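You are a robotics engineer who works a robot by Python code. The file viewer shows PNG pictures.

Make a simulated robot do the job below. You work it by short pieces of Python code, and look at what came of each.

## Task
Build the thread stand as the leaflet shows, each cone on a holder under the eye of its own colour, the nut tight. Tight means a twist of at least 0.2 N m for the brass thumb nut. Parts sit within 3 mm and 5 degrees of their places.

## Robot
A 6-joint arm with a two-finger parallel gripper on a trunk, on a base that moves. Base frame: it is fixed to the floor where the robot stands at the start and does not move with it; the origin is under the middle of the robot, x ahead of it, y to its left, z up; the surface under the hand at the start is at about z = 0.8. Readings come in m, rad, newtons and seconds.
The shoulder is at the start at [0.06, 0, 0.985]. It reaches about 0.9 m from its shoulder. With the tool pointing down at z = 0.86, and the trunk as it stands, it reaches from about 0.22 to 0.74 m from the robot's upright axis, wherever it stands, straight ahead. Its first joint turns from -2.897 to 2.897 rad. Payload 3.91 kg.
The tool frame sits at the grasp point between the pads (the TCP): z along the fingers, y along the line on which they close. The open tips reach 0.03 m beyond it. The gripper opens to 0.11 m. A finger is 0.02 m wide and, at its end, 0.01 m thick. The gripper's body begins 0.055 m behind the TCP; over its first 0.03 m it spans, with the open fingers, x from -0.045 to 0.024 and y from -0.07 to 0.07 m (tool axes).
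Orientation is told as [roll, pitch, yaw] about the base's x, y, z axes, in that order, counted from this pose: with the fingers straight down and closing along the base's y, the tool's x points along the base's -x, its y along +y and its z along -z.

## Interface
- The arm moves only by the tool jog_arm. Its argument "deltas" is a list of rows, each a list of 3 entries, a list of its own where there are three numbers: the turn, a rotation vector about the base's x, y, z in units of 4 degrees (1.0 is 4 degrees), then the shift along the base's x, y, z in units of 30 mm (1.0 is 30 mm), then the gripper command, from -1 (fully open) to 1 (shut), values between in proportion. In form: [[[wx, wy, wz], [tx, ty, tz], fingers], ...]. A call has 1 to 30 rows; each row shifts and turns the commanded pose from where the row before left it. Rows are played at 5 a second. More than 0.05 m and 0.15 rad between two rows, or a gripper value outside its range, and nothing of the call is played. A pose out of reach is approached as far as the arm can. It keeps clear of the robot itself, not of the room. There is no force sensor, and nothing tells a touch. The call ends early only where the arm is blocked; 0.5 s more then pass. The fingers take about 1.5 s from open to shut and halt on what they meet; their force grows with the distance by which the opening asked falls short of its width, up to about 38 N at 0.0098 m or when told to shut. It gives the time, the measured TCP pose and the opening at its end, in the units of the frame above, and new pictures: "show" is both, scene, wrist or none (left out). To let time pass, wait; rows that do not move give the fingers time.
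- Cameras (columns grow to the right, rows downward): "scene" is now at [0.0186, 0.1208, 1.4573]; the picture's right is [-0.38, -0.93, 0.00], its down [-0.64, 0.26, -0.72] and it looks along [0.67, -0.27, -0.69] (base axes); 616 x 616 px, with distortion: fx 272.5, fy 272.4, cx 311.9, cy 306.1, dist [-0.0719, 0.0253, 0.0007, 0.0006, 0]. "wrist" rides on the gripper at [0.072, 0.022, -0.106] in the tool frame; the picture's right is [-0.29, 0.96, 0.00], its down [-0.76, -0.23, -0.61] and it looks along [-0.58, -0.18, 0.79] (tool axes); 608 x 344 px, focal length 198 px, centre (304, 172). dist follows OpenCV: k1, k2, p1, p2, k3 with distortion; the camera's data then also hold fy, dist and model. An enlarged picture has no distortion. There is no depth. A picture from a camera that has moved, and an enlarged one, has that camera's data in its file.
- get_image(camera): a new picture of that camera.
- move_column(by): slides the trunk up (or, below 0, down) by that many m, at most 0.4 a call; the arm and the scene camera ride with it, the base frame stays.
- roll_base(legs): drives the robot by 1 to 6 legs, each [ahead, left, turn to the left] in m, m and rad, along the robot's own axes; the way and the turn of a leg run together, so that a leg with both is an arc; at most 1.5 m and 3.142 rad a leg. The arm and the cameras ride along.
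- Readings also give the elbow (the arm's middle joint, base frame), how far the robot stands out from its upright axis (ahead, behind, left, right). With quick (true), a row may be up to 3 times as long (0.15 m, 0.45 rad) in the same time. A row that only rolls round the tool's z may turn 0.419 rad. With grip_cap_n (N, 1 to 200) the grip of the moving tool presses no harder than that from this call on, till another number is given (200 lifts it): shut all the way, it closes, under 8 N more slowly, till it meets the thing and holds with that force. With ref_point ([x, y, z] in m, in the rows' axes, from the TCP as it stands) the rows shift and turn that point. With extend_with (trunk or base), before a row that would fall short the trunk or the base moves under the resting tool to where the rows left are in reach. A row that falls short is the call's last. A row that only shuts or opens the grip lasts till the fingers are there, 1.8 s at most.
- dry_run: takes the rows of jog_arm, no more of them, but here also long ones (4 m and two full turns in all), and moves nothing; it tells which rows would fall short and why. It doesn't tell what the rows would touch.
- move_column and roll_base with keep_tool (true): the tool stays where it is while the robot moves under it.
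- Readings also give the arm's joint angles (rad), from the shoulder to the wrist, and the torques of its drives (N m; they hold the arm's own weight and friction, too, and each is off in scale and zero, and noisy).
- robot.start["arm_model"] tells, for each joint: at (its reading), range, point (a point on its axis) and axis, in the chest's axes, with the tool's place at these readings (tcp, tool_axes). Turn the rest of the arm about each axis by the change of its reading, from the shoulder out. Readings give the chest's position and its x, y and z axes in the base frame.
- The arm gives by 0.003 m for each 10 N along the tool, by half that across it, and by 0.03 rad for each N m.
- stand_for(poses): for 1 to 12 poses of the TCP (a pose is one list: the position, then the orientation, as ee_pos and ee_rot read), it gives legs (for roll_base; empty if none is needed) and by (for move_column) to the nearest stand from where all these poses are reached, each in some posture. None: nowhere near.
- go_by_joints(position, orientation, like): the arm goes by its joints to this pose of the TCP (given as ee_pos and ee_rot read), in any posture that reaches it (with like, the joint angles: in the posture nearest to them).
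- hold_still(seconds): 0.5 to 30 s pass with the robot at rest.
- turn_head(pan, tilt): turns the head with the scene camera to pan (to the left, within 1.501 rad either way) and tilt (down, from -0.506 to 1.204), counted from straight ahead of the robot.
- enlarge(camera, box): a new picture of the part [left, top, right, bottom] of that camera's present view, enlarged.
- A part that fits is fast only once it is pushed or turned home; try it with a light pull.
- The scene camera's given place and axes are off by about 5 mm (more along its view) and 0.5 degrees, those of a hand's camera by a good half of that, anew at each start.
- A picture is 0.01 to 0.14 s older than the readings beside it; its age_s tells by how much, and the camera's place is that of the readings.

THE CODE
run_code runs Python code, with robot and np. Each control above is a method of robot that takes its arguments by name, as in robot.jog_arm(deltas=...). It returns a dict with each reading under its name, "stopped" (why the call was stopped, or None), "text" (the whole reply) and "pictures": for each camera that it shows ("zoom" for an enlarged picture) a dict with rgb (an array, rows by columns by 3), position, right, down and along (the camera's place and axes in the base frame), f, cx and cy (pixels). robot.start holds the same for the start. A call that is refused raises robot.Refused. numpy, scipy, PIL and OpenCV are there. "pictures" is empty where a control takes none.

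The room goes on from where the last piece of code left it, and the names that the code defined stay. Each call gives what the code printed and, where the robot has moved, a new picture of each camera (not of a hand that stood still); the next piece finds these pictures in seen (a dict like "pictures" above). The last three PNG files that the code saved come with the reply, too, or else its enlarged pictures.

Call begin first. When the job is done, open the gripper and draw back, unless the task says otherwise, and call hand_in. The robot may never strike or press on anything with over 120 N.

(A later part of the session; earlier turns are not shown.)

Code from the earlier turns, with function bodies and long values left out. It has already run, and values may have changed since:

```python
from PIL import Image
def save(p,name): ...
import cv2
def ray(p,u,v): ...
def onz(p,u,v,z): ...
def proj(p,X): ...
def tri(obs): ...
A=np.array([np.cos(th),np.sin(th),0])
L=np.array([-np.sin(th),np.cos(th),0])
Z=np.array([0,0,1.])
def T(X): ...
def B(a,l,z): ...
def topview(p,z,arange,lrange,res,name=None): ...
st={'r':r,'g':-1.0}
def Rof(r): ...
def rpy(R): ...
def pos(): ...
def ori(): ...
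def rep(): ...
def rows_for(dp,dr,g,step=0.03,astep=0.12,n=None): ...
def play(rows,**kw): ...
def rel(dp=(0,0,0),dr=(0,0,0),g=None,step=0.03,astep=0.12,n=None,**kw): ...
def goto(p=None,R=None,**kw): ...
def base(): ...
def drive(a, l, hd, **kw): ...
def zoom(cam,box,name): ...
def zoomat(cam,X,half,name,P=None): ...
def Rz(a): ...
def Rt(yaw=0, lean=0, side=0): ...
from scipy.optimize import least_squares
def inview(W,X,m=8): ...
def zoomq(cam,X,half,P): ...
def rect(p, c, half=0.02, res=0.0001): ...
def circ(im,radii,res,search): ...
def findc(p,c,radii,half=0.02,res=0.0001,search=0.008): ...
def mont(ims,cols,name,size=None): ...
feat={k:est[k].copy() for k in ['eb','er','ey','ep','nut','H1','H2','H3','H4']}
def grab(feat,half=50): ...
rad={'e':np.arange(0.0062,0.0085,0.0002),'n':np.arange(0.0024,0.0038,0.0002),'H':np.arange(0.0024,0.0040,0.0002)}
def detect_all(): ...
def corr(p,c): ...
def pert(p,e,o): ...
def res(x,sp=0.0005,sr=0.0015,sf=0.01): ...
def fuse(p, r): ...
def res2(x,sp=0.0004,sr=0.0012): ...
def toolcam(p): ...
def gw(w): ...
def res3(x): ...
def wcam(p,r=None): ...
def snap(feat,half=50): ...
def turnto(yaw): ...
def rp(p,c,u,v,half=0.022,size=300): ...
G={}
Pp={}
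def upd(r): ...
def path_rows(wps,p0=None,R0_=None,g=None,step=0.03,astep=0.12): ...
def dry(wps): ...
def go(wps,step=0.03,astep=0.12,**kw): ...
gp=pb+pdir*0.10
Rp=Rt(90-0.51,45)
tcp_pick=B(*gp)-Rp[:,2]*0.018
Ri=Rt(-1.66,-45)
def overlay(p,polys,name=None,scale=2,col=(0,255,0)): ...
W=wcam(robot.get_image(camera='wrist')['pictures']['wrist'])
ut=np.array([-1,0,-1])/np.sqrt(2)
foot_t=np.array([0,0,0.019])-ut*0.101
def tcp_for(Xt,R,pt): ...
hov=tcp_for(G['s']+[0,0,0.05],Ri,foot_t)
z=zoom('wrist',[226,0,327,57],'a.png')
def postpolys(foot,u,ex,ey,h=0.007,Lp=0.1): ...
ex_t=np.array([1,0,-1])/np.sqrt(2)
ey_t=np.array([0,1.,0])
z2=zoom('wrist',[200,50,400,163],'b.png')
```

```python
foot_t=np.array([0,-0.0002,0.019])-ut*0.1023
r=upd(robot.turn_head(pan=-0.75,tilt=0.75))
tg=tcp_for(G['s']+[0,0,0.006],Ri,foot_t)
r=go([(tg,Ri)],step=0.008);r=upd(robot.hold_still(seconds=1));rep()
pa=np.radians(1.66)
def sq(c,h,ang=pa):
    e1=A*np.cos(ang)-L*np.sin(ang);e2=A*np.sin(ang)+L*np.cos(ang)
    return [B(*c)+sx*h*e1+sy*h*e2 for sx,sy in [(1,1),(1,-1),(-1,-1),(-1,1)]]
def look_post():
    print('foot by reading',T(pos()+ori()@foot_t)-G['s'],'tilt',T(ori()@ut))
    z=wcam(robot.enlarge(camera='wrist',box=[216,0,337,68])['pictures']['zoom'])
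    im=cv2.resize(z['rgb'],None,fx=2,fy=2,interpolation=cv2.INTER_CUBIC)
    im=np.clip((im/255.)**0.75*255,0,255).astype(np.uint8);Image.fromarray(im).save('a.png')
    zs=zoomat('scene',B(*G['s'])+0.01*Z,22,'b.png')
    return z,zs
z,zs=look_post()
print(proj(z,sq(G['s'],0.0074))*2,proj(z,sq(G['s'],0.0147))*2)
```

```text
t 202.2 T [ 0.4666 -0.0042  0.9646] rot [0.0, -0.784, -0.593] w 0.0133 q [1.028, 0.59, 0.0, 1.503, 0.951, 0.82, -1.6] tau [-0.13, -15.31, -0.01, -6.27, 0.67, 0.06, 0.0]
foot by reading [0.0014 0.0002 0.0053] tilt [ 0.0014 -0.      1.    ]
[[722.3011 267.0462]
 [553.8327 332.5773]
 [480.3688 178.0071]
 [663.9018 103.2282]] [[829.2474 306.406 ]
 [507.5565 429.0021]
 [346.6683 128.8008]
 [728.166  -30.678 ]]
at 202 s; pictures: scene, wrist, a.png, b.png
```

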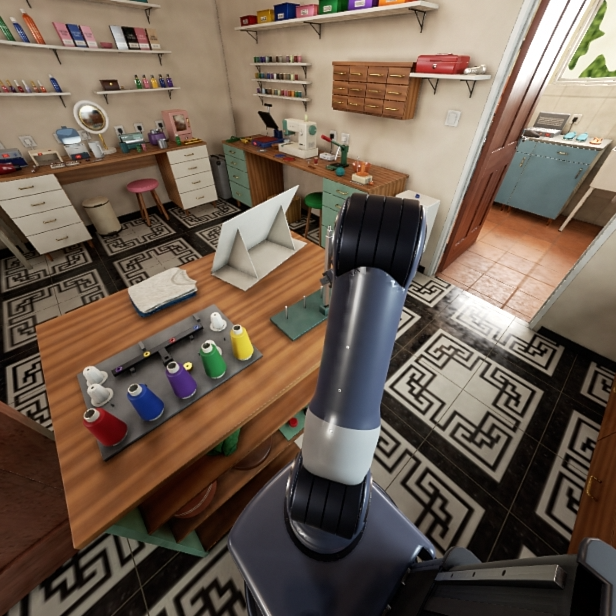

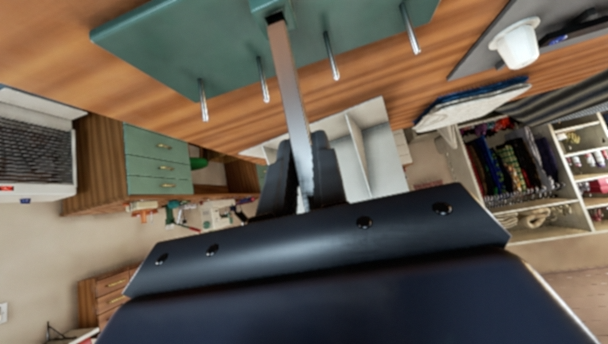

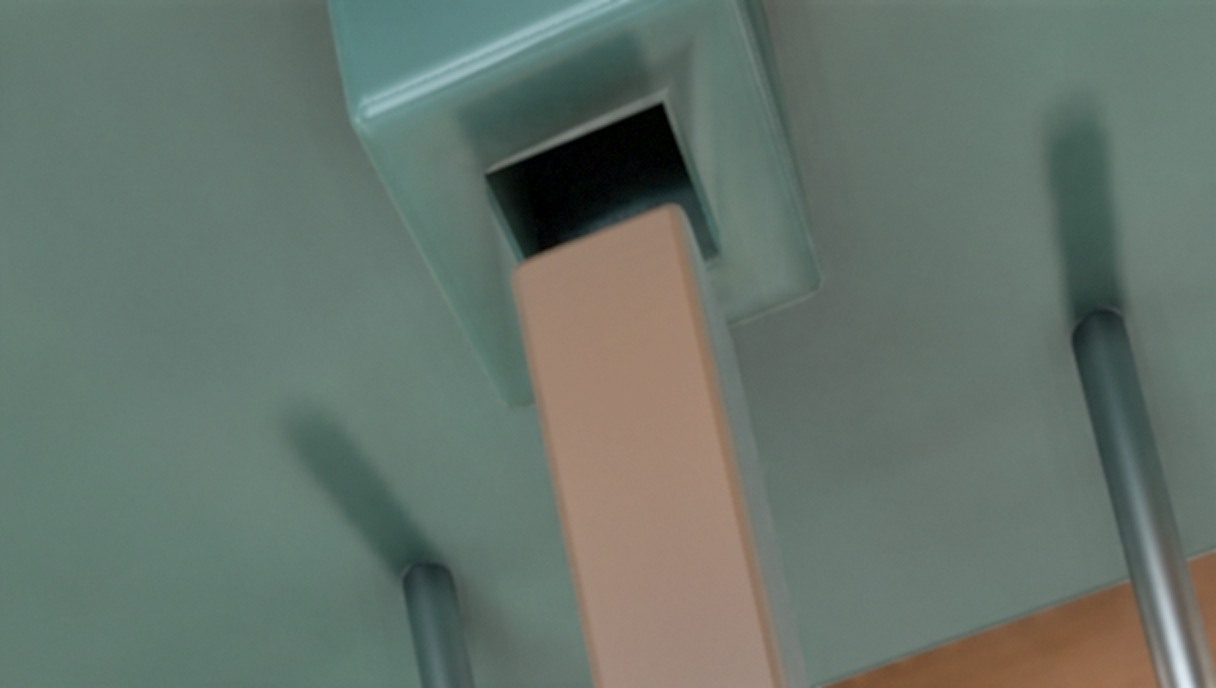

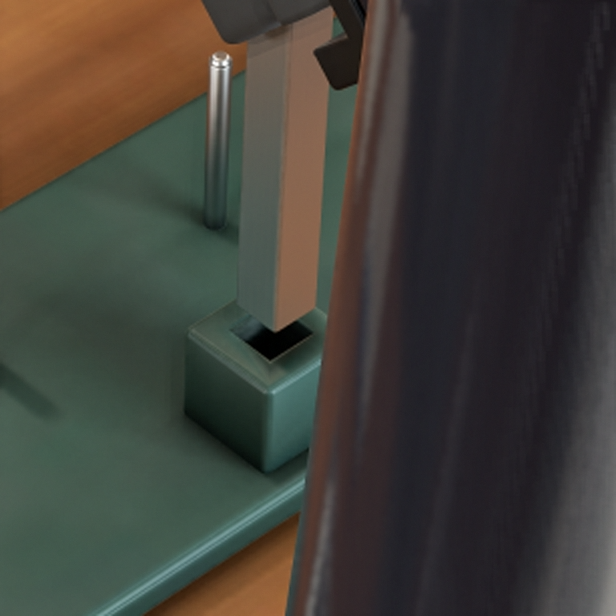

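```python
def anchor(p,Xs,uvs):
    # translate the camera so that the reference points land on their observed pixels
    d=[]
    for X,uv in zip(Xs,uvs):
        o,r_=ray(p,*uv);v=X-o;d.append(v-r_*(v@r_))
    q=dict(p);q['position']=p['position']+np.mean(d,0);return q
hs=sq(G['s'],0.0074)  # (+a,+l),(+a,-l),(-a,-l),(-a,+l)
def post_off(z,zs,wh,wp,sh,sp):
    zw=anchor(z,[hs[3],hs[2]],np.array(wh)/2);zz=anchor(zs,[hs[0],hs[3],hs[2]],sh)
    def f(d):
        c=sq(G['s']+d[:3],0.007,pa+d[3])
        return np.r_[(proj(zw,[c[3],c[2]])-np.array(wp)/2).ravel(),(proj(zz,[c[0],c[3],c[2]])-np.array(sp)).ravel()]
    s=least_squares(f,np.zeros(4),x_scale=0.001);print('offset mm',s.x[:3]*1000,'deg',np.degrees(s.x[3]),s.fun.round(1));return s.x
d=post_off(z,zs,[(665,102),(485,174)],[(683,200),(512,268)],[(229,329),(270,361),(313,335)],[(237,302),(276,332),(316,307)])
```

```text
offset mm [-1.7199  0.337   9.9255] deg 0.4840269412388659 [ 1.6  0.2 -1.9  0.8 -2.3  0.7 -0.7  1.3  2.9 -0.3]
at 202 s; pictures: none, as the robot has not moved
```

```python
r=rel(B(0.0017,-0.0003,-0.006),n=3);r=upd(robot.hold_still(seconds=1));rep()
z,zs=look_post()
```

```text
t 204.3 T [ 0.4691 -0.003   0.9578] rot [0.0, -0.784, -0.593] w 0.0133 q [1.021, 0.602, 0.0, 1.508, 0.965, 0.805, -1.618] tau [-0.3, -15.47, 0.2, -6.43, 0.66, 0.12, 0.0]
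foot by reading [ 0.004   0.0013 -0.0015] tilt [ 0.0014 -0.      1.    ]
at 204 s; pictures: scene, wrist, a.png, b.png
```

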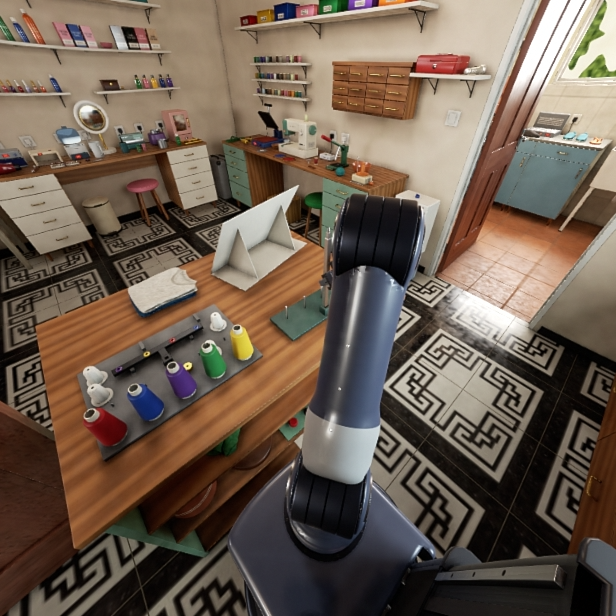

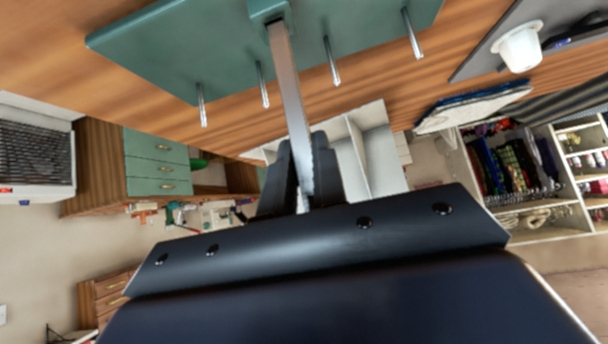

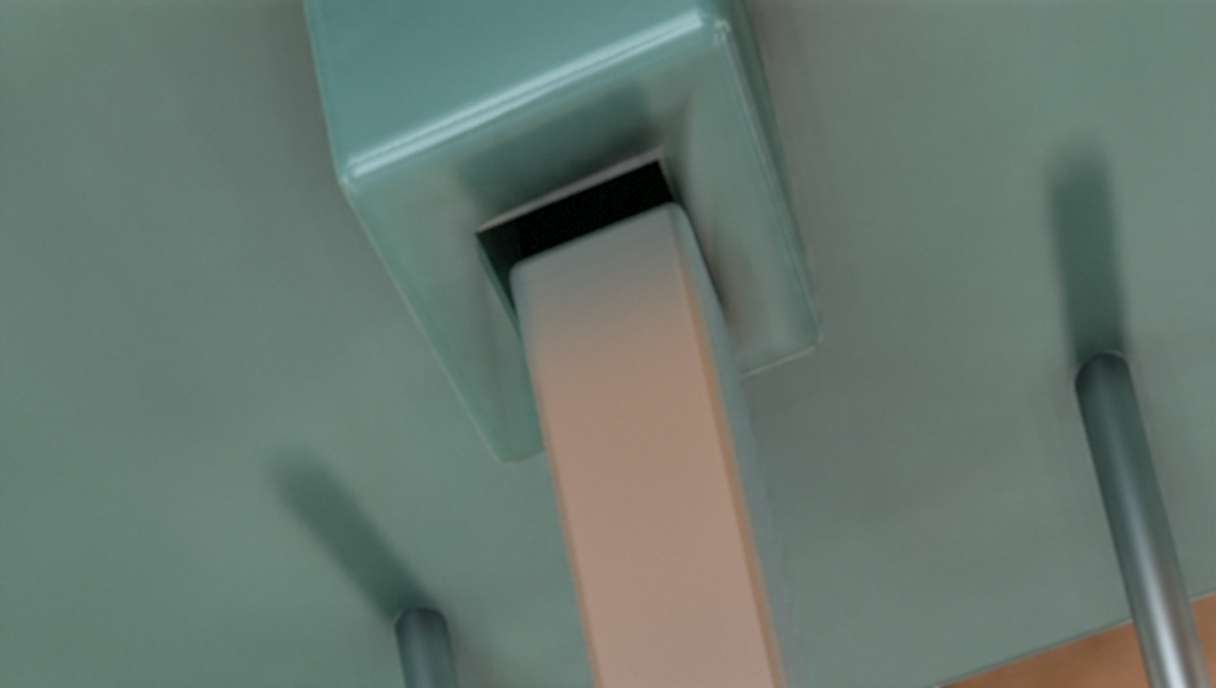

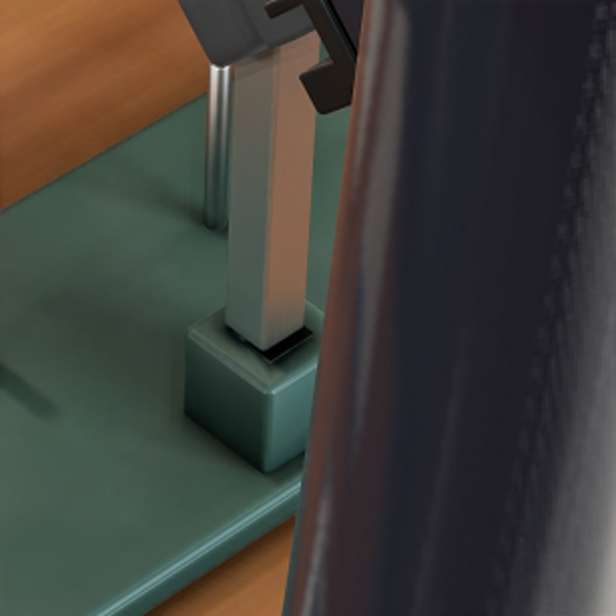

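```python
d=post_off(z,zs,[(660,158),(476,232)],[(682,198),(508,268)],[(229,329),(270,361),(313,335)],[(225,322),(264,351),(304,326)])
Image.fromarray(zs['rgb'][270:400,190:340]).resize((1050,910),Image.BICUBIC).save('b.png')
```

```text
offset mm [1.2108 1.0402 2.2318] deg 0.03916695751602478 [ 0.6  0.3 -0.7  0.4 -2.   0.2 -0.4  1.5  2.6 -0.3]
at 204 s; pictures: b.png
```

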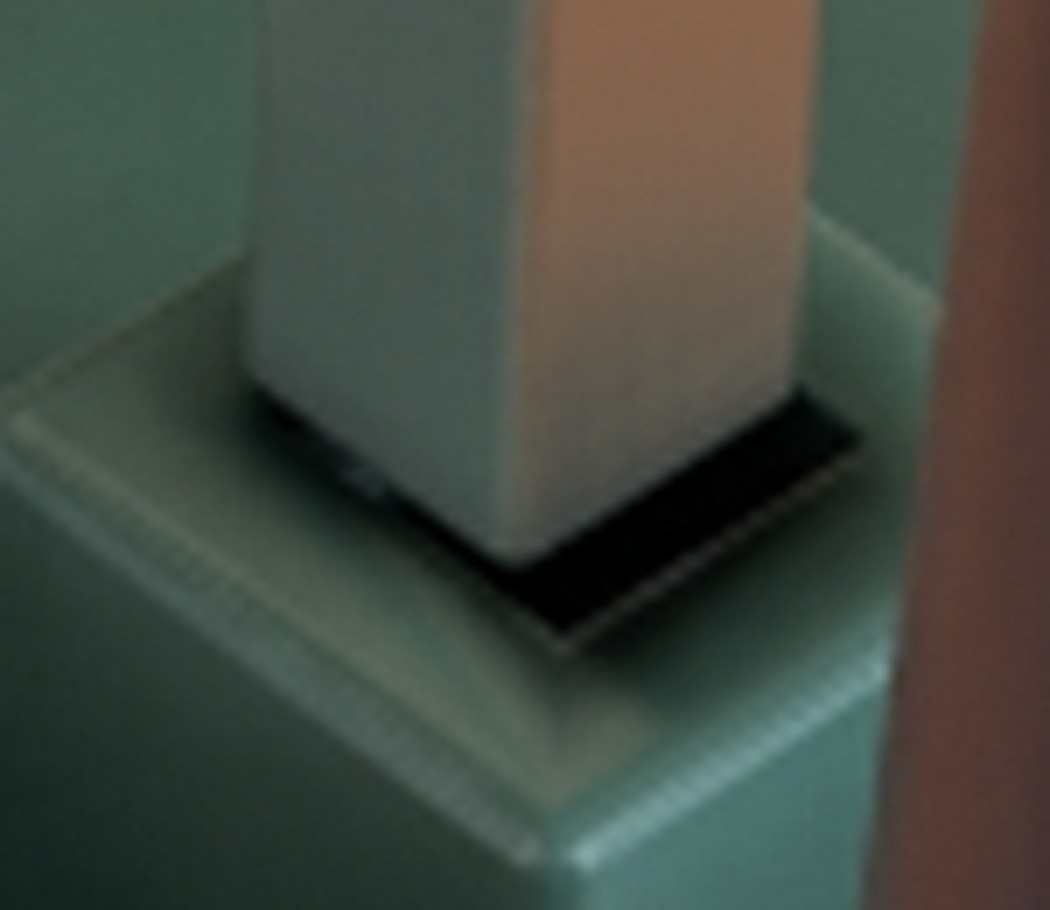

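```python
r=rel(B(-0.0010,-0.0008,-0.0003),n=1);r=upd(robot.hold_still(seconds=1));rep()
z,zs=look_post()
Image.fromarray(zs['rgb'][270:400,190:340]).resize((1050,910),Image.BICUBIC).save('b.png')
```

```text
t 205.8 T [ 0.4668 -0.0058  0.9581] rot [0.0, -0.784, -0.593] w 0.0133 q [1.025, 0.604, 0.0, 1.508, 0.967, 0.806, -1.621] tau [-0.09, -15.34, 0.41, -6.4, 0.63, 0.06, 0.02]
foot by reading [ 0.0016 -0.0015 -0.0012] tilt [ 0.0014 -0.      1.    ]
at 206 s; pictures: scene, wrist, a.png, b.png
```

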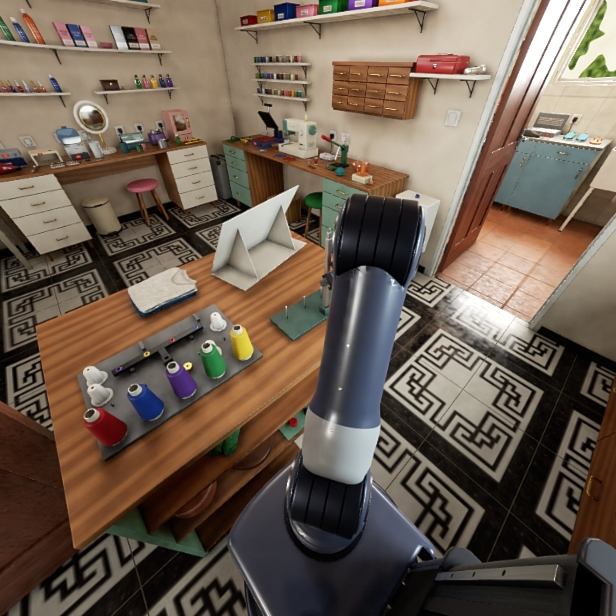

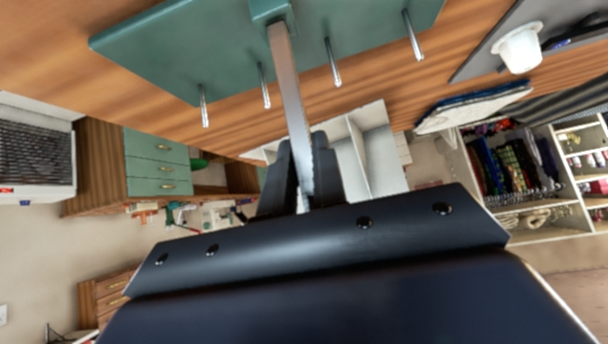

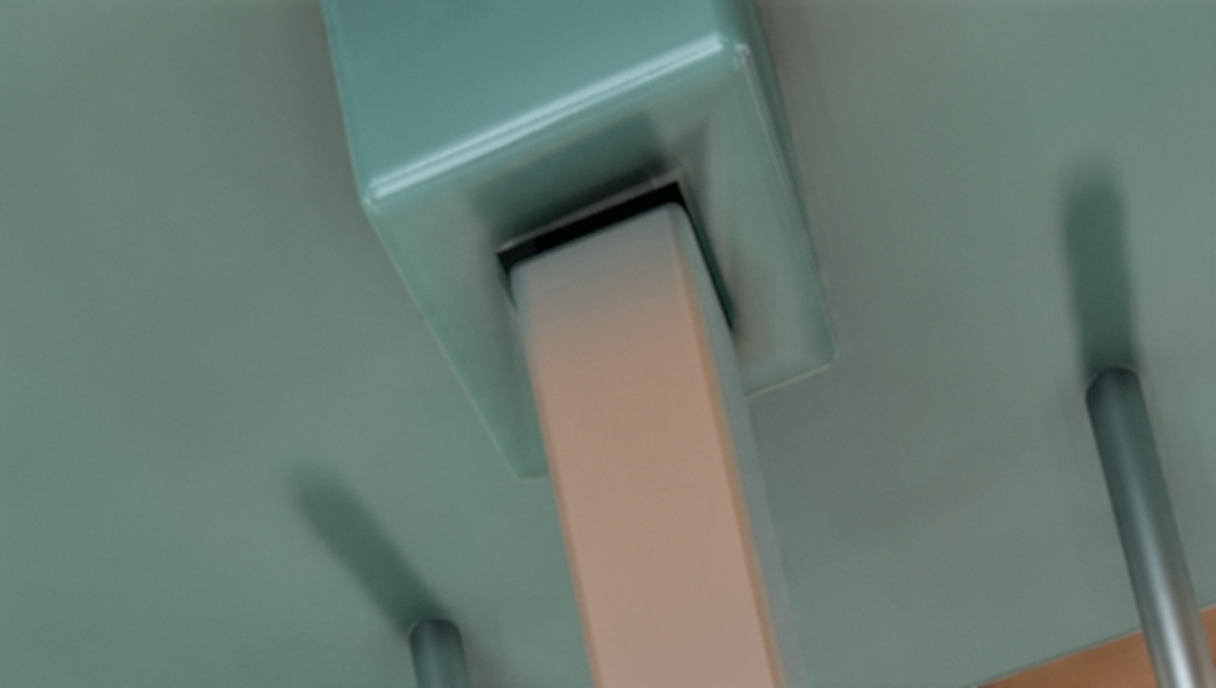

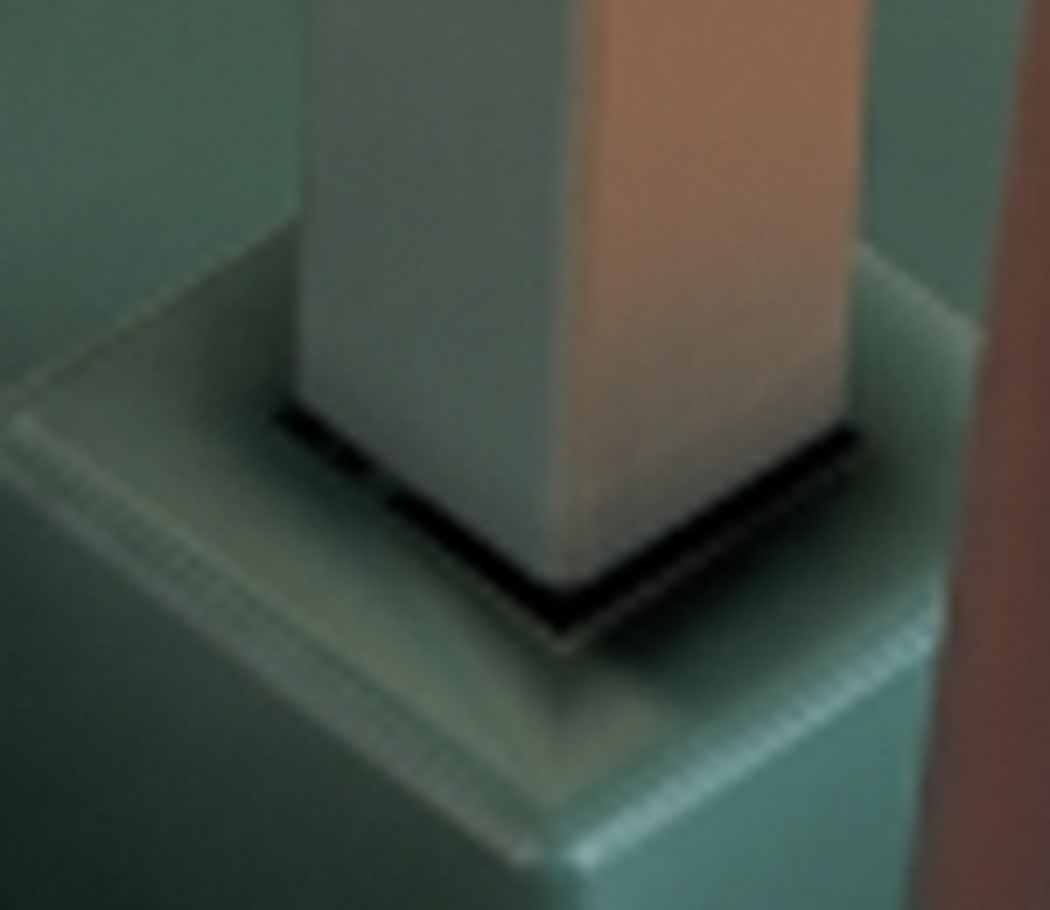

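```python
d=post_off(z,zs,[(681,180),(497,253)],[(682,198),(508,268)],[(229,329),(270,361),(313,335)],[(232,326),(270.5,355),(311,329.5)])
if np.abs(d[:2]).max()<0.0006:
    r=rel(B(0,0,-0.005),n=5);r=upd(robot.hold_still(seconds=1));rep()
    z,zs=look_post()
```

```text
offset mm [-0.209  0.13   1.365] deg 0.07158267074114409 [ 0.5  0.4 -0.7  0.4 -2.2  0.  -0.1  1.4  2.4  0.1]
t 208.0 T [ 0.4678 -0.0041  0.955 ] rot [0.005, -0.783, -0.596] w 0.0133 q [1.026, 0.611, 0.0, 1.506, 0.972, 0.806, -1.628] tau [0.13, -15.83, -0.07, -6.75, 0.65, -0.16, 0.0]
foot by reading [ 0.0025  0.0007 -0.0044] tilt [ 0.0023 -0.0036  1.    ]
at 208 s; pictures: scene, wrist, a.png, b.png
```

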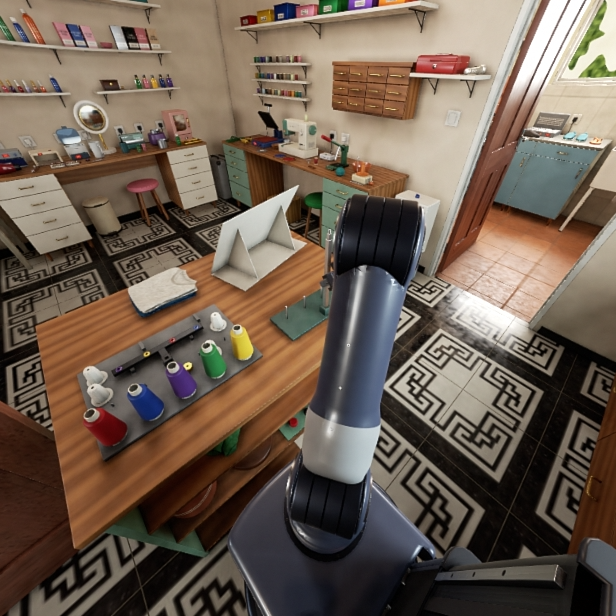

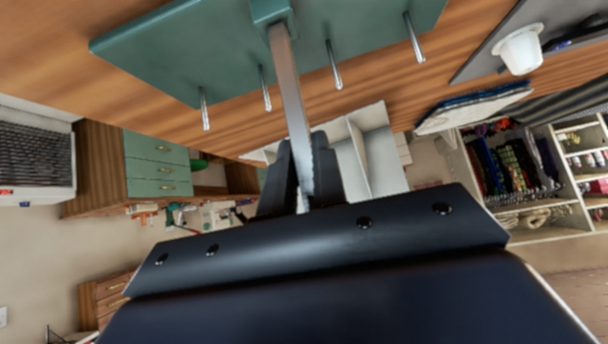

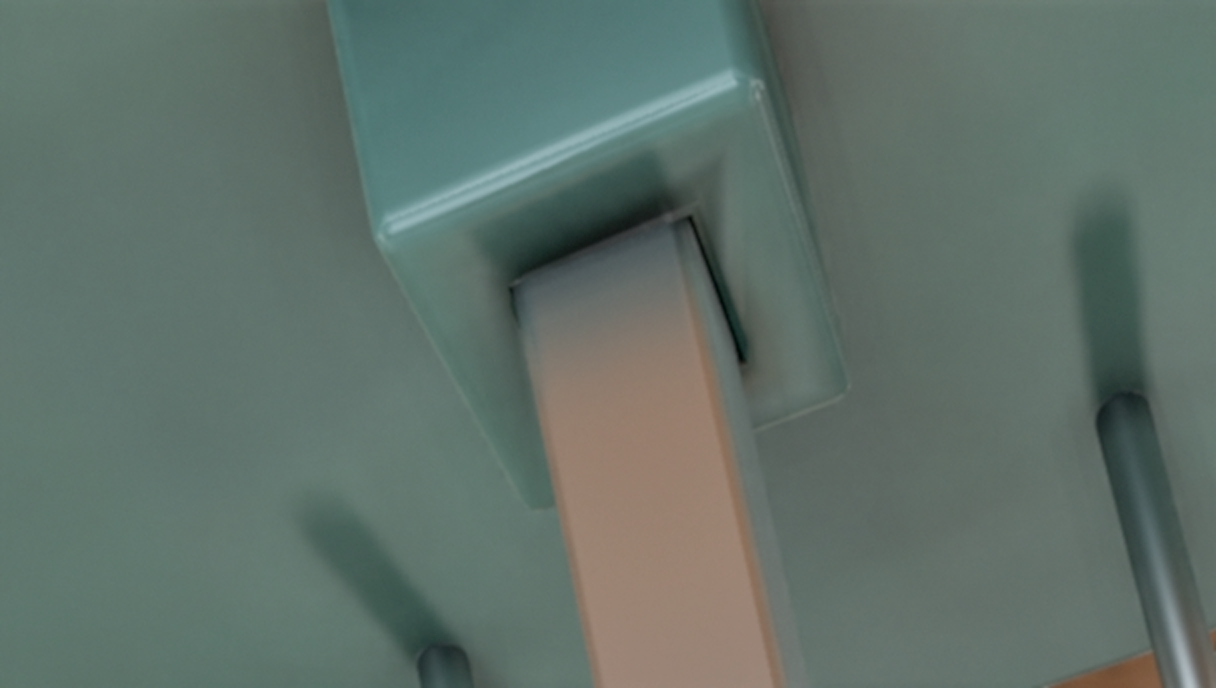

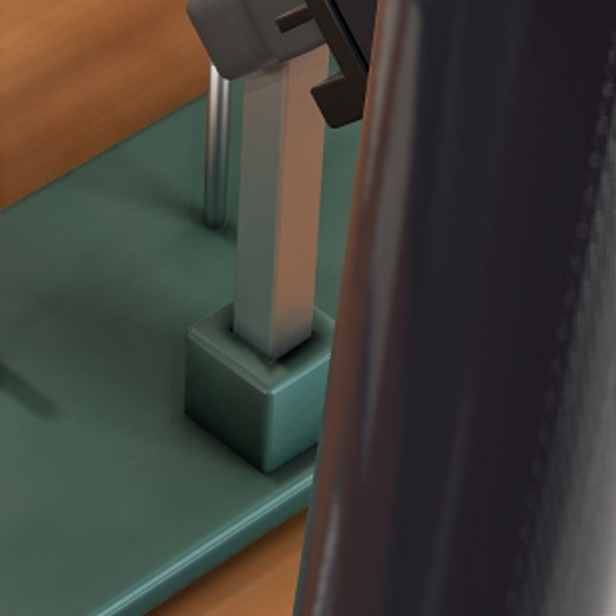

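```python
z0=pos()[2];cum=0
for dz,da in [(0.006,0.0004),(0.008,0),(0.006,0),(0.004,0)]:
    r=rel(B(da,da*0.5,-dz),step=0.0015);r=upd(robot.hold_still(seconds=0.5));cum+=dz;rep();print('lag',pos()[2]-(z0-cum))
    if pos()[2]-(z0-cum)>0.003: break
z,zs=look_post()
```

```text
t 209.8 T [ 0.4686 -0.0039  0.9483] rot [-0.005, -0.783, -0.599] w 0.0133 q [1.023, 0.618, 0.0, 1.52, 0.99, 0.784, -1.648] tau [-1.2, -16.06, 0.25, -6.68, 0.91, 0.06, 0.08]
lag -0.0006999999999999229
t 212.0 T [ 0.4681 -0.0038  0.9403] rot [-0.002, -0.788, -0.6] w 0.0133 q [1.025, 0.63, 0.0, 1.527, 1.009, 0.775, -1.672] tau [-0.32, -15.91, 0.21, -6.63, 0.83, 0.03, 0.02]
lag -0.0006999999999999229
t 213.5 T [ 0.4678 -0.0049  0.934 ] rot [0.001, -0.786, -0.602] w 0.0133 q [1.025, 0.641, 0.0, 1.531, 1.023, 0.77, -1.691] tau [-0.02, -15.6, 0.04, -6.47, 0.73, -0.05, -0.03]
lag -0.0009999999999998899
t 215.0 T [ 0.4679 -0.0034  0.9297] rot [-0.001, -0.787, -0.601] w 0.0133 q [1.025, 0.649, 0.0, 1.534, 1.033, 0.763, -1.707] tau [-0.31, -16.02, 0.04, -6.33, 0.74, 0.0, 0.03]
lag -0.0012999999999999678
foot by reading [ 0.0031  0.0007 -0.0296] tilt [-0.0016  0.0008  1.    ]
at 215 s; pictures: scene, wrist, a.png, b.png
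```

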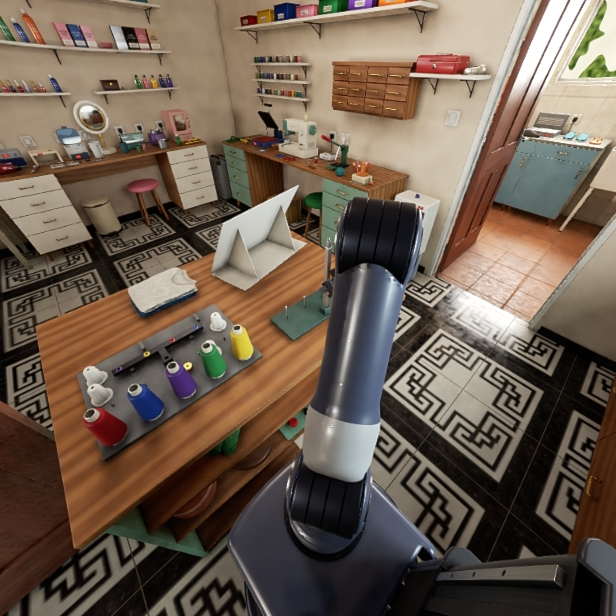

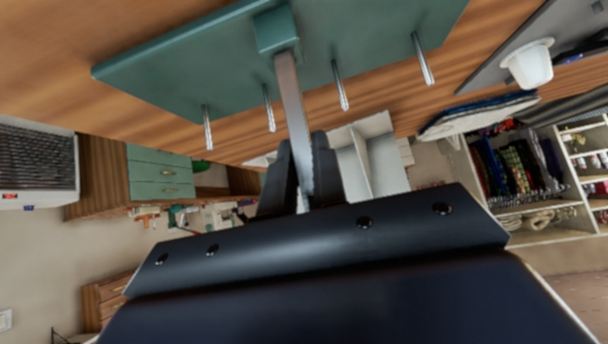

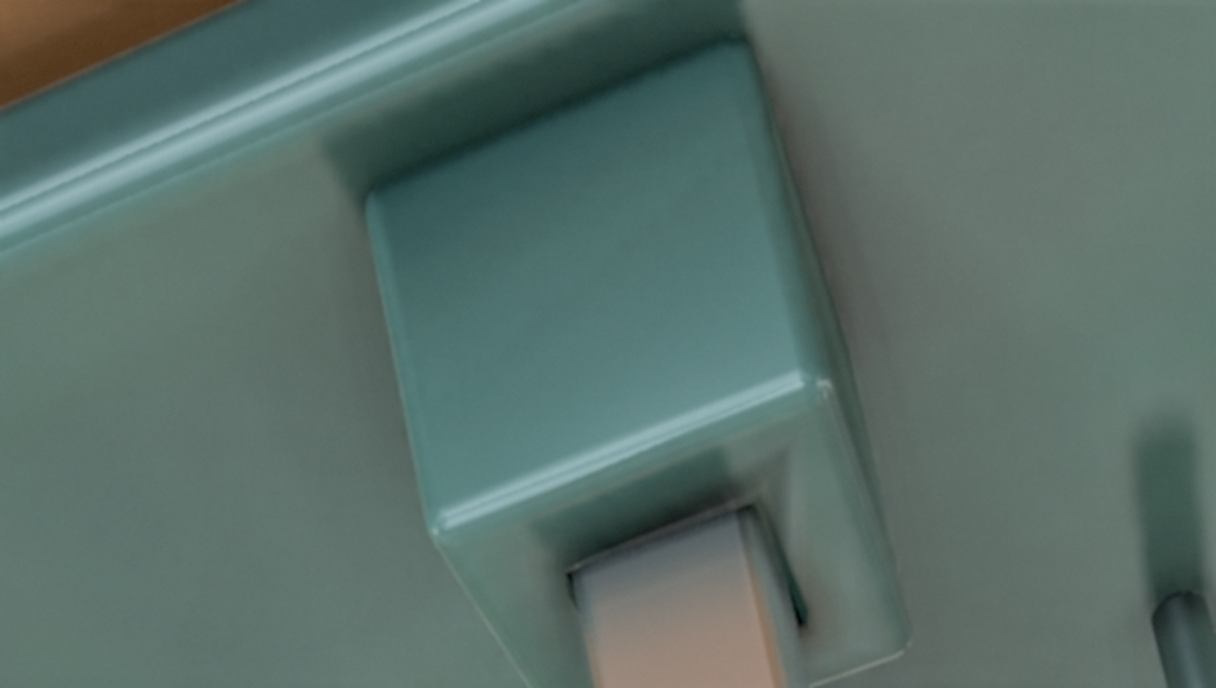

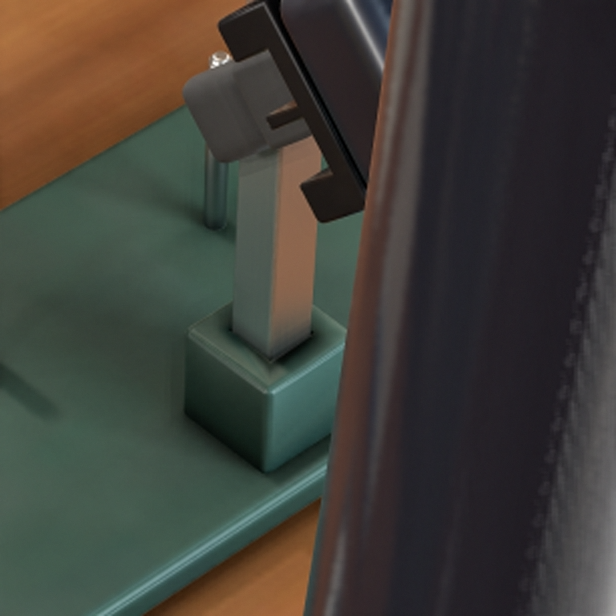

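```python
for i in range(8):
    r=rel(B(0,0,-0.002),n=2);r=upd(robot.hold_still(seconds=0.5));cum+=0.002;rep();print('lag',pos()[2]-(z0-cum))
    if r['joint torques'][1]>-15.8+7: break
```

```text
t 216.1 T [ 0.4678 -0.0054  0.9294] rot [-0.001, -0.787, -0.601] w 0.0133 q [1.025, 0.651, 0.0, 1.536, 1.035, 0.761, -1.71] tau [0.35, -16.18, 0.06, -6.83, 0.8, -0.28, 0.01]
lag 0.00040000000000006697
t 217.2 T [ 0.4677 -0.0053  0.9293] rot [-0.001, -0.787, -0.601] w 0.0133 q [1.025, 0.653, 0.0, 1.536, 1.037, 0.761, -1.71] tau [0.82, -12.86, 0.38, -4.06, 0.07, -0.45, -0.06]
lag 0.0023000000000000798
t 218.2 T [ 0.4677 -0.0053  0.9293] rot [-0.001, -0.787, -0.601] w 0.0133 q [1.025, 0.653, 0.0, 1.534, 1.037, 0.761, -1.712] tau [1.13, -10.3, 0.38, -3.33, -0.44, -0.56, -0.09]
lag 0.0043000000000000815
t 219.2 T [ 0.4677 -0.0053  0.9293] rot [-0.004, -0.788, -0.6] w 0.0133 q [1.025, 0.654, 0.0, 1.534, 1.038, 0.761, -1.714] tau [1.51, -8.09, -0.03, -1.14, -0.95, -0.84, -0.06]
lag 0.006300000000000083
at 219 s; pictures: scene, wrist
```

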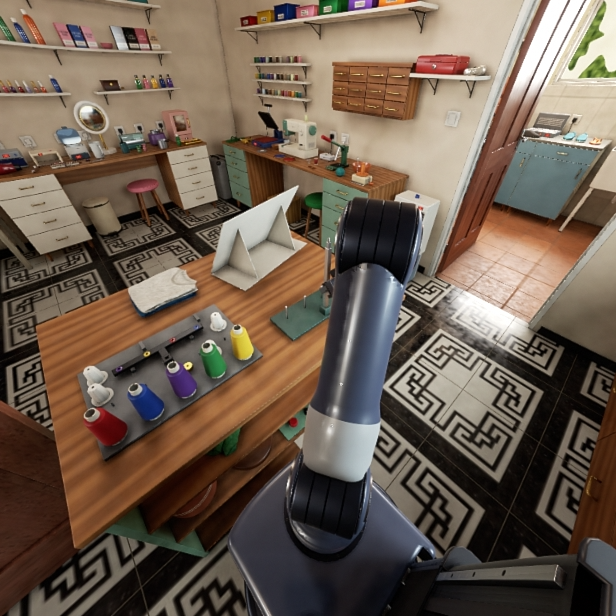

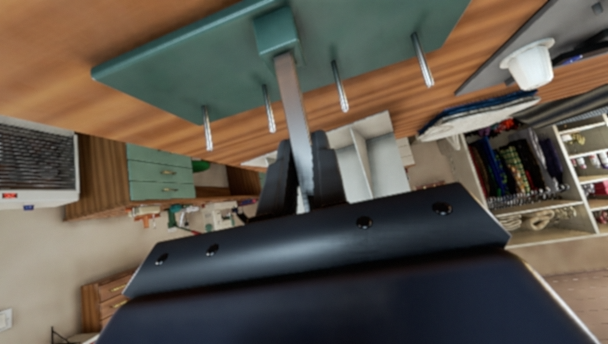

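```python
zw=anchor(z,[hs[3],hs[2]],np.array([(754,503),(566,573)])/2)
oc=sq(G['s'],0.0147)
for c,uv,uvt in [(oc[3],(748,36),(828,385)),(oc[2],(366,196),(430,533))]:
    for w in (uv,uvt):
        o,dd=ray(zw,w[0]/2,w[1]/2);t=((c-o)[:2]@dd[:2])/(dd[:2]@dd[:2]);print(T(o+t*dd))
for i in range(3):
    r=rel(B(0,0,-0.002),n=2);r=upd(robot.hold_still(seconds=0.5));cum+=0.002;rep();print('lag',pos()[2]-(z0-cum))
z,zs=look_post()
```

```text
[0.4641 0.0102 0.8159]
[0.4641 0.0101 0.8434]
[ 0.4634 -0.0187  0.8158]
[ 0.4634 -0.0188  0.8431]
t 220.3 T [ 0.4677 -0.0053  0.9293] rot [-0.004, -0.79, -0.6] w 0.0133 q [1.026, 0.654, 0.0, 1.536, 1.044, 0.759, -1.719] tau [1.89, -6.09, 0.51, 0.12, -1.39, -1.04, -0.05]
lag 0.008300000000000085
t 221.4 T [ 0.4676 -0.0054  0.9292] rot [-0.006, -0.798, -0.597] w 0.0133 q [1.028, 0.656, 0.0, 1.538, 1.054, 0.759, -1.73] tau [2.06, -3.02, 0.25, 1.88, -2.09, -1.28, -0.07]
lag 0.010200000000000098
t 222.4 T [ 0.4676 -0.0053  0.9291] rot [-0.006, -0.8, -0.597] w 0.0133 q [1.026, 0.656, 0.0, 1.538, 1.058, 0.759, -1.733] tau [1.18, -1.92, 0.23, 2.7, -2.22, -1.1, -0.11]
lag 0.01210000000000011
foot by reading [ 0.0043 -0.0016 -0.03  ] tilt [-0.0145  0.0047  0.9999]
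at 222 s; pictures: scene, wrist, a.png, b.png
```

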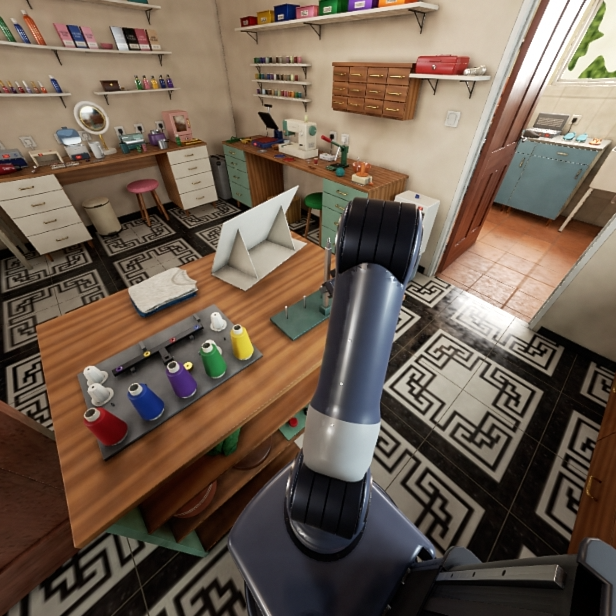

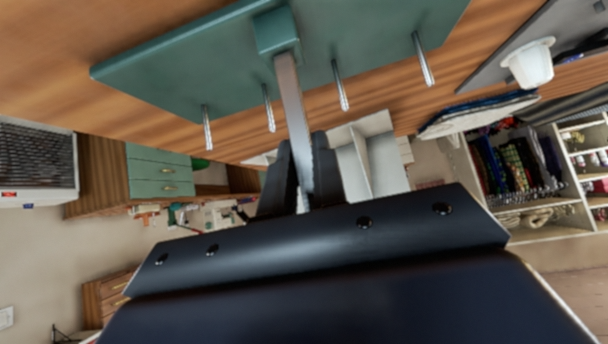

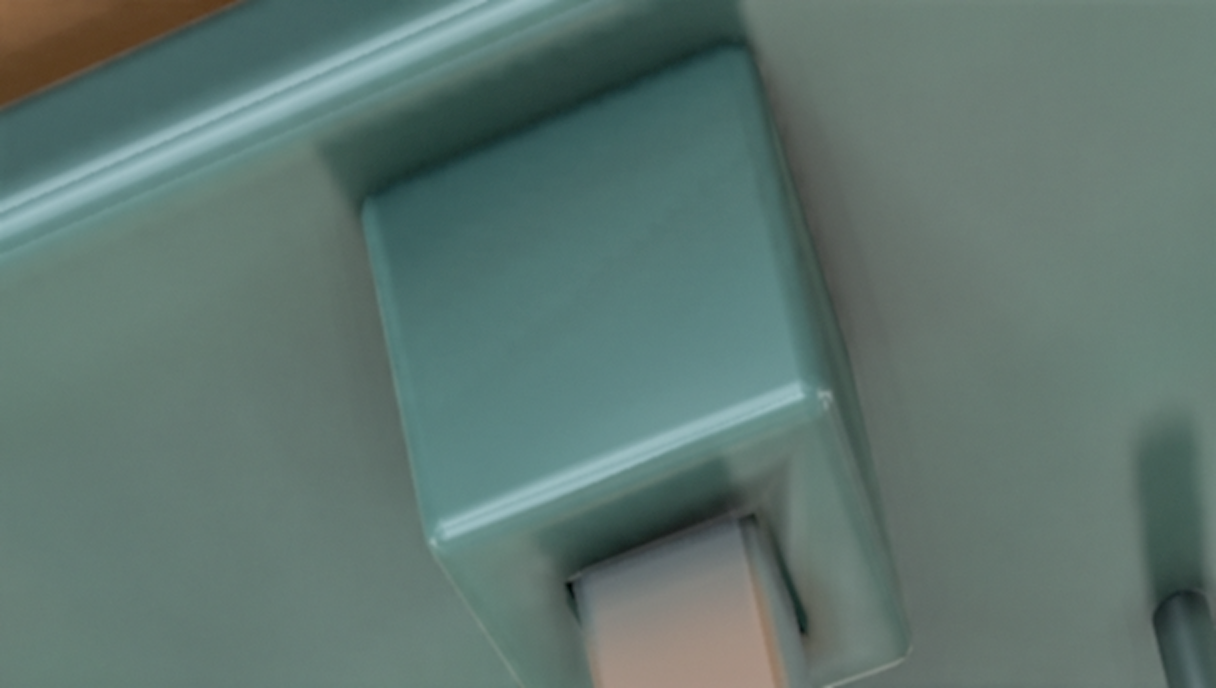

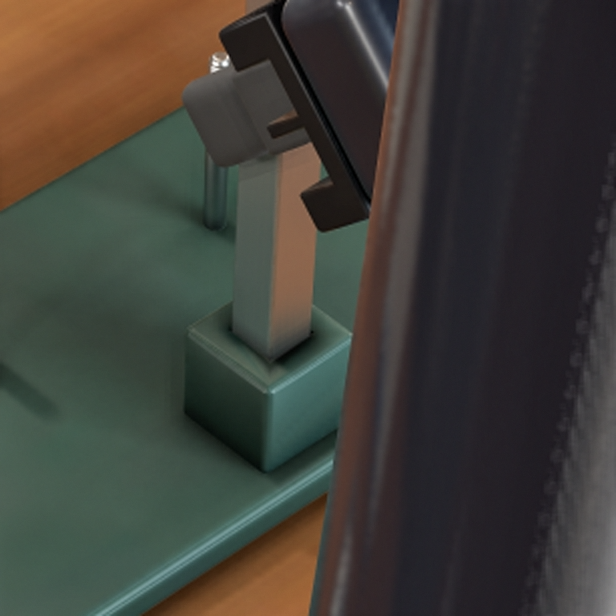

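```python
r=rel(B(0,0,0.0115),n=6);r=upd(robot.hold_still(seconds=0.5));rep()
r=rel(B(0,0,0.003),n=3);r=upd(robot.hold_still(seconds=0.5));rep()
z,zs=look_post()
r=rel(B(0,0,-0.005),n=4);r=upd(robot.hold_still(seconds=0.5));rep()
```

```text
t 224.3 T [ 0.4678 -0.0053  0.9292] rot [-0.003, -0.796, -0.6] w 0.0133 q [1.026, 0.651, 0.0, 1.543, 1.054, 0.757, -1.73] tau [-0.72, -16.3, -0.2, -6.22, 0.42, 0.12, 0.03]
t 225.6 T [ 0.4682 -0.0053  0.9296] rot [0.001, -0.783, -0.603] w 0.0133 q [1.023, 0.651, 0.0, 1.534, 1.03, 0.761, -1.702] tau [-1.78, -18.11, 0.22, -7.79, 1.29, 0.4, 0.04]
foot by reading [ 0.003  -0.001  -0.0298] tilt [ 0.0024 -0.0008  1.    ]
t 227.0 T [ 0.4679 -0.0053  0.9293] rot [0.002, -0.787, -0.604] w 0.0133 q [1.025, 0.653, 0.0, 1.534, 1.035, 0.761, -1.707] tau [-1.3, -14.06, 0.21, -5.56, 0.28, 0.0, 0.1]
at 227 s; pictures: scene, wrist, a.png, b.png
```

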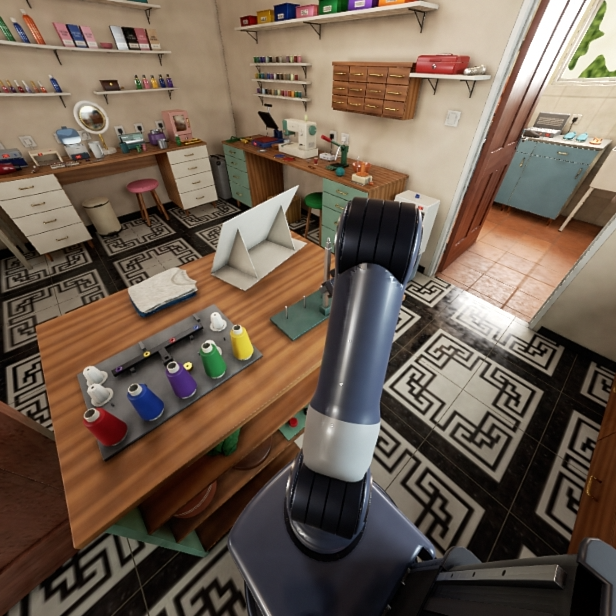

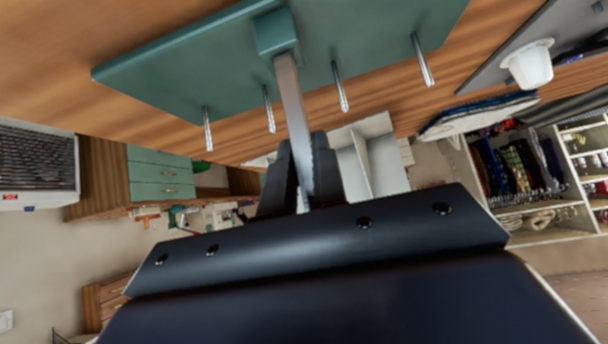

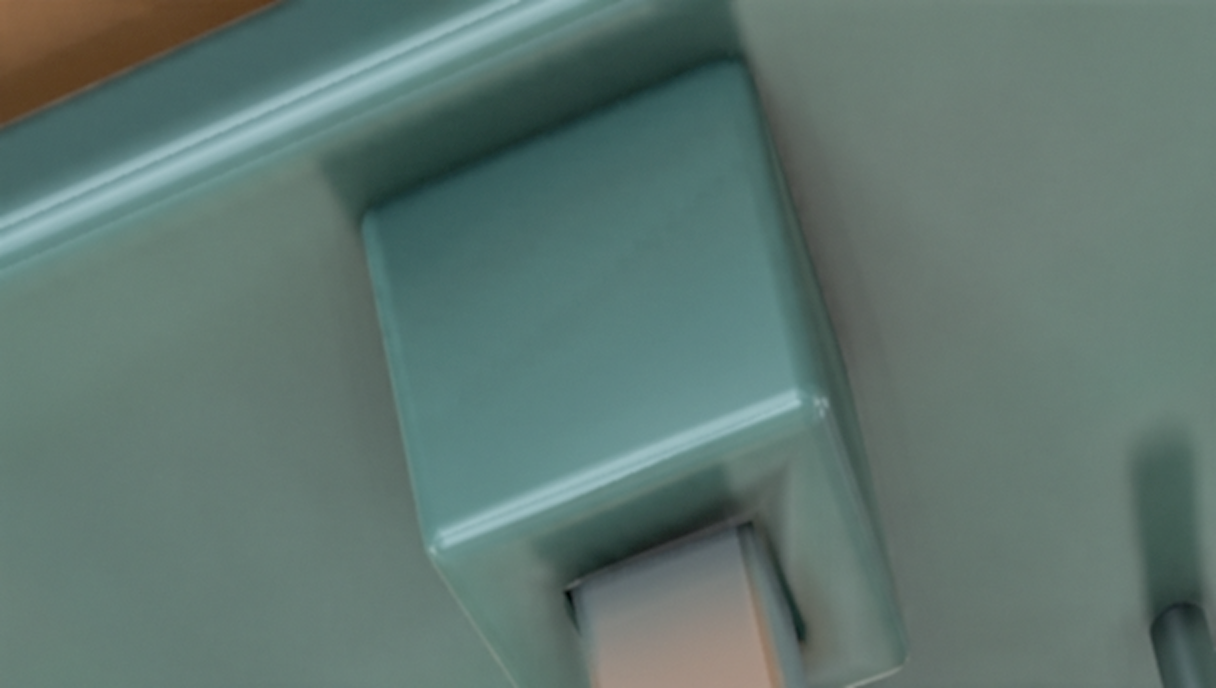

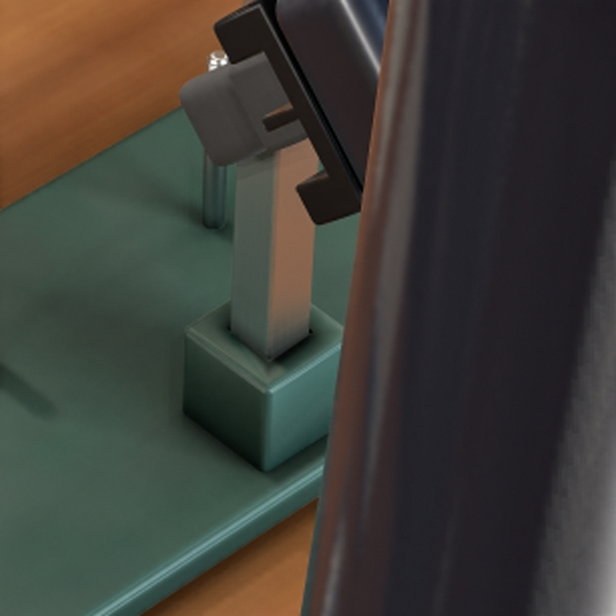

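```python
r=rel(B(0,0,0.001),n=1)
r=rel(g=gw(0.05));r=upd(robot.hold_still(seconds=0.7));rep()
r=rel(-ori()[:,2]*0.07,step=0.012);rep()
r=go([(B(0.38,0.15,1.05),None),(B(0.45,0.28,1.08),Rt(0,0))]);rep()
r=upd(robot.turn_head(pan=-0.4,tilt=0.8))
```

```text
t 229.1 T [ 0.4683 -0.0032  0.9278] rot [0.002, -0.787, -0.604] w 0.0504 q [1.023, 0.654, 0.0, 1.536, 1.037, 0.759, -1.709] tau [-0.48, -15.87, 0.28, -6.0, 0.53, 0.17, -0.01]
t 230.8 T [ 0.4185 -0.002   0.976 ] rot [0.002, -0.787, -0.604] w 0.0504 q [1.119, 0.517, 0.0, 1.583, 0.955, 0.876, -1.665] tau [-0.39, -13.39, 0.18, -6.5, 0.55, 0.14, 0.03]
t 234.0 T [0.4513 0.2788 1.0778] rot [0.002, -0.002, -0.564] w 0.0504 q [0.297, 0.213, 0.0, 1.459, 0.002, 1.468, -0.304] tau [0.24, -10.05, 0.25, -6.94, 0.07, -0.02, 0.01]
at 235 s; pictures: scene, wrist
```

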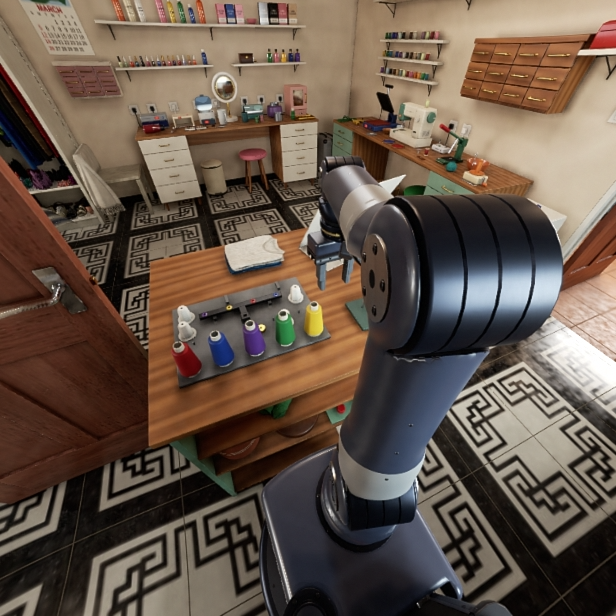

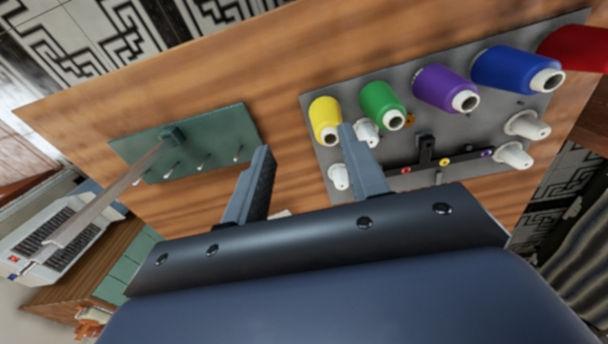

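```python
G['s']=G['s']+[0.001,0,-0.002]
Rh=Rt(90,35);ZO=0.018
def tcp_grip(X,R,zo=ZO): return B(*X)-R[:,2]*zo
def settle(t=0.5): return upd(robot.hold_still(seconds=t))
def wimg(): return wcam(robot.get_image(camera='wrist')['pictures']['wrist'])
def wzoom(X,half=50,W=None): return wcam(zoomq('wrist',B(*X),half,W or wimg()))
hg=feat['H2']-[0,0,0.014]
st['g']=gw(0.048)
wps=[(B(0.60,0.30,1.04),Rt(60,10)),(tcp_grip(hg+[0,0,0.12],Rh),Rh),(tcp_grip(hg+[0,0,0.045],Rh),Rh)]
dry(wps+[(tcp_grip(hg,Rh),Rh),(tcp_grip(hg+[0,0,0.15],Rh),Rh),(tcp_grip(G['p3']+[0,0,0.12],Rh),Rh),(tcp_grip(G['p3']+[0,0,-0.02],Rh),Rh)])
r=go(wps);settle();rep()
z=wzoom(feat['H2']-[0,0,0.025],70);save(z,'a.png')
X,r_,s_,vis=findc(z,feat['H2'],rad['H'],half=0.025);print(X,X-feat['H2'],r_,s_);Image.fromarray(vis).save('b.png')
```

```text
every row is in reach
t 239.7 T [0.676  0.3076 0.9075] rot [0.012, 0.61, 1.015] w 0.0484 q [-0.061, 0.967, 0.0, 0.944, -0.628, 1.332, -1.333] tau [-0.12, -20.25, 0.13, -6.64, -0.59, 0.26, 0.0]
[0.67   0.3001 0.8593] [-0.0047  0.0073  0.    ] 0.0024 2.0664482
at 240 s; pictures: scene, wrist, a.png, b.png
```

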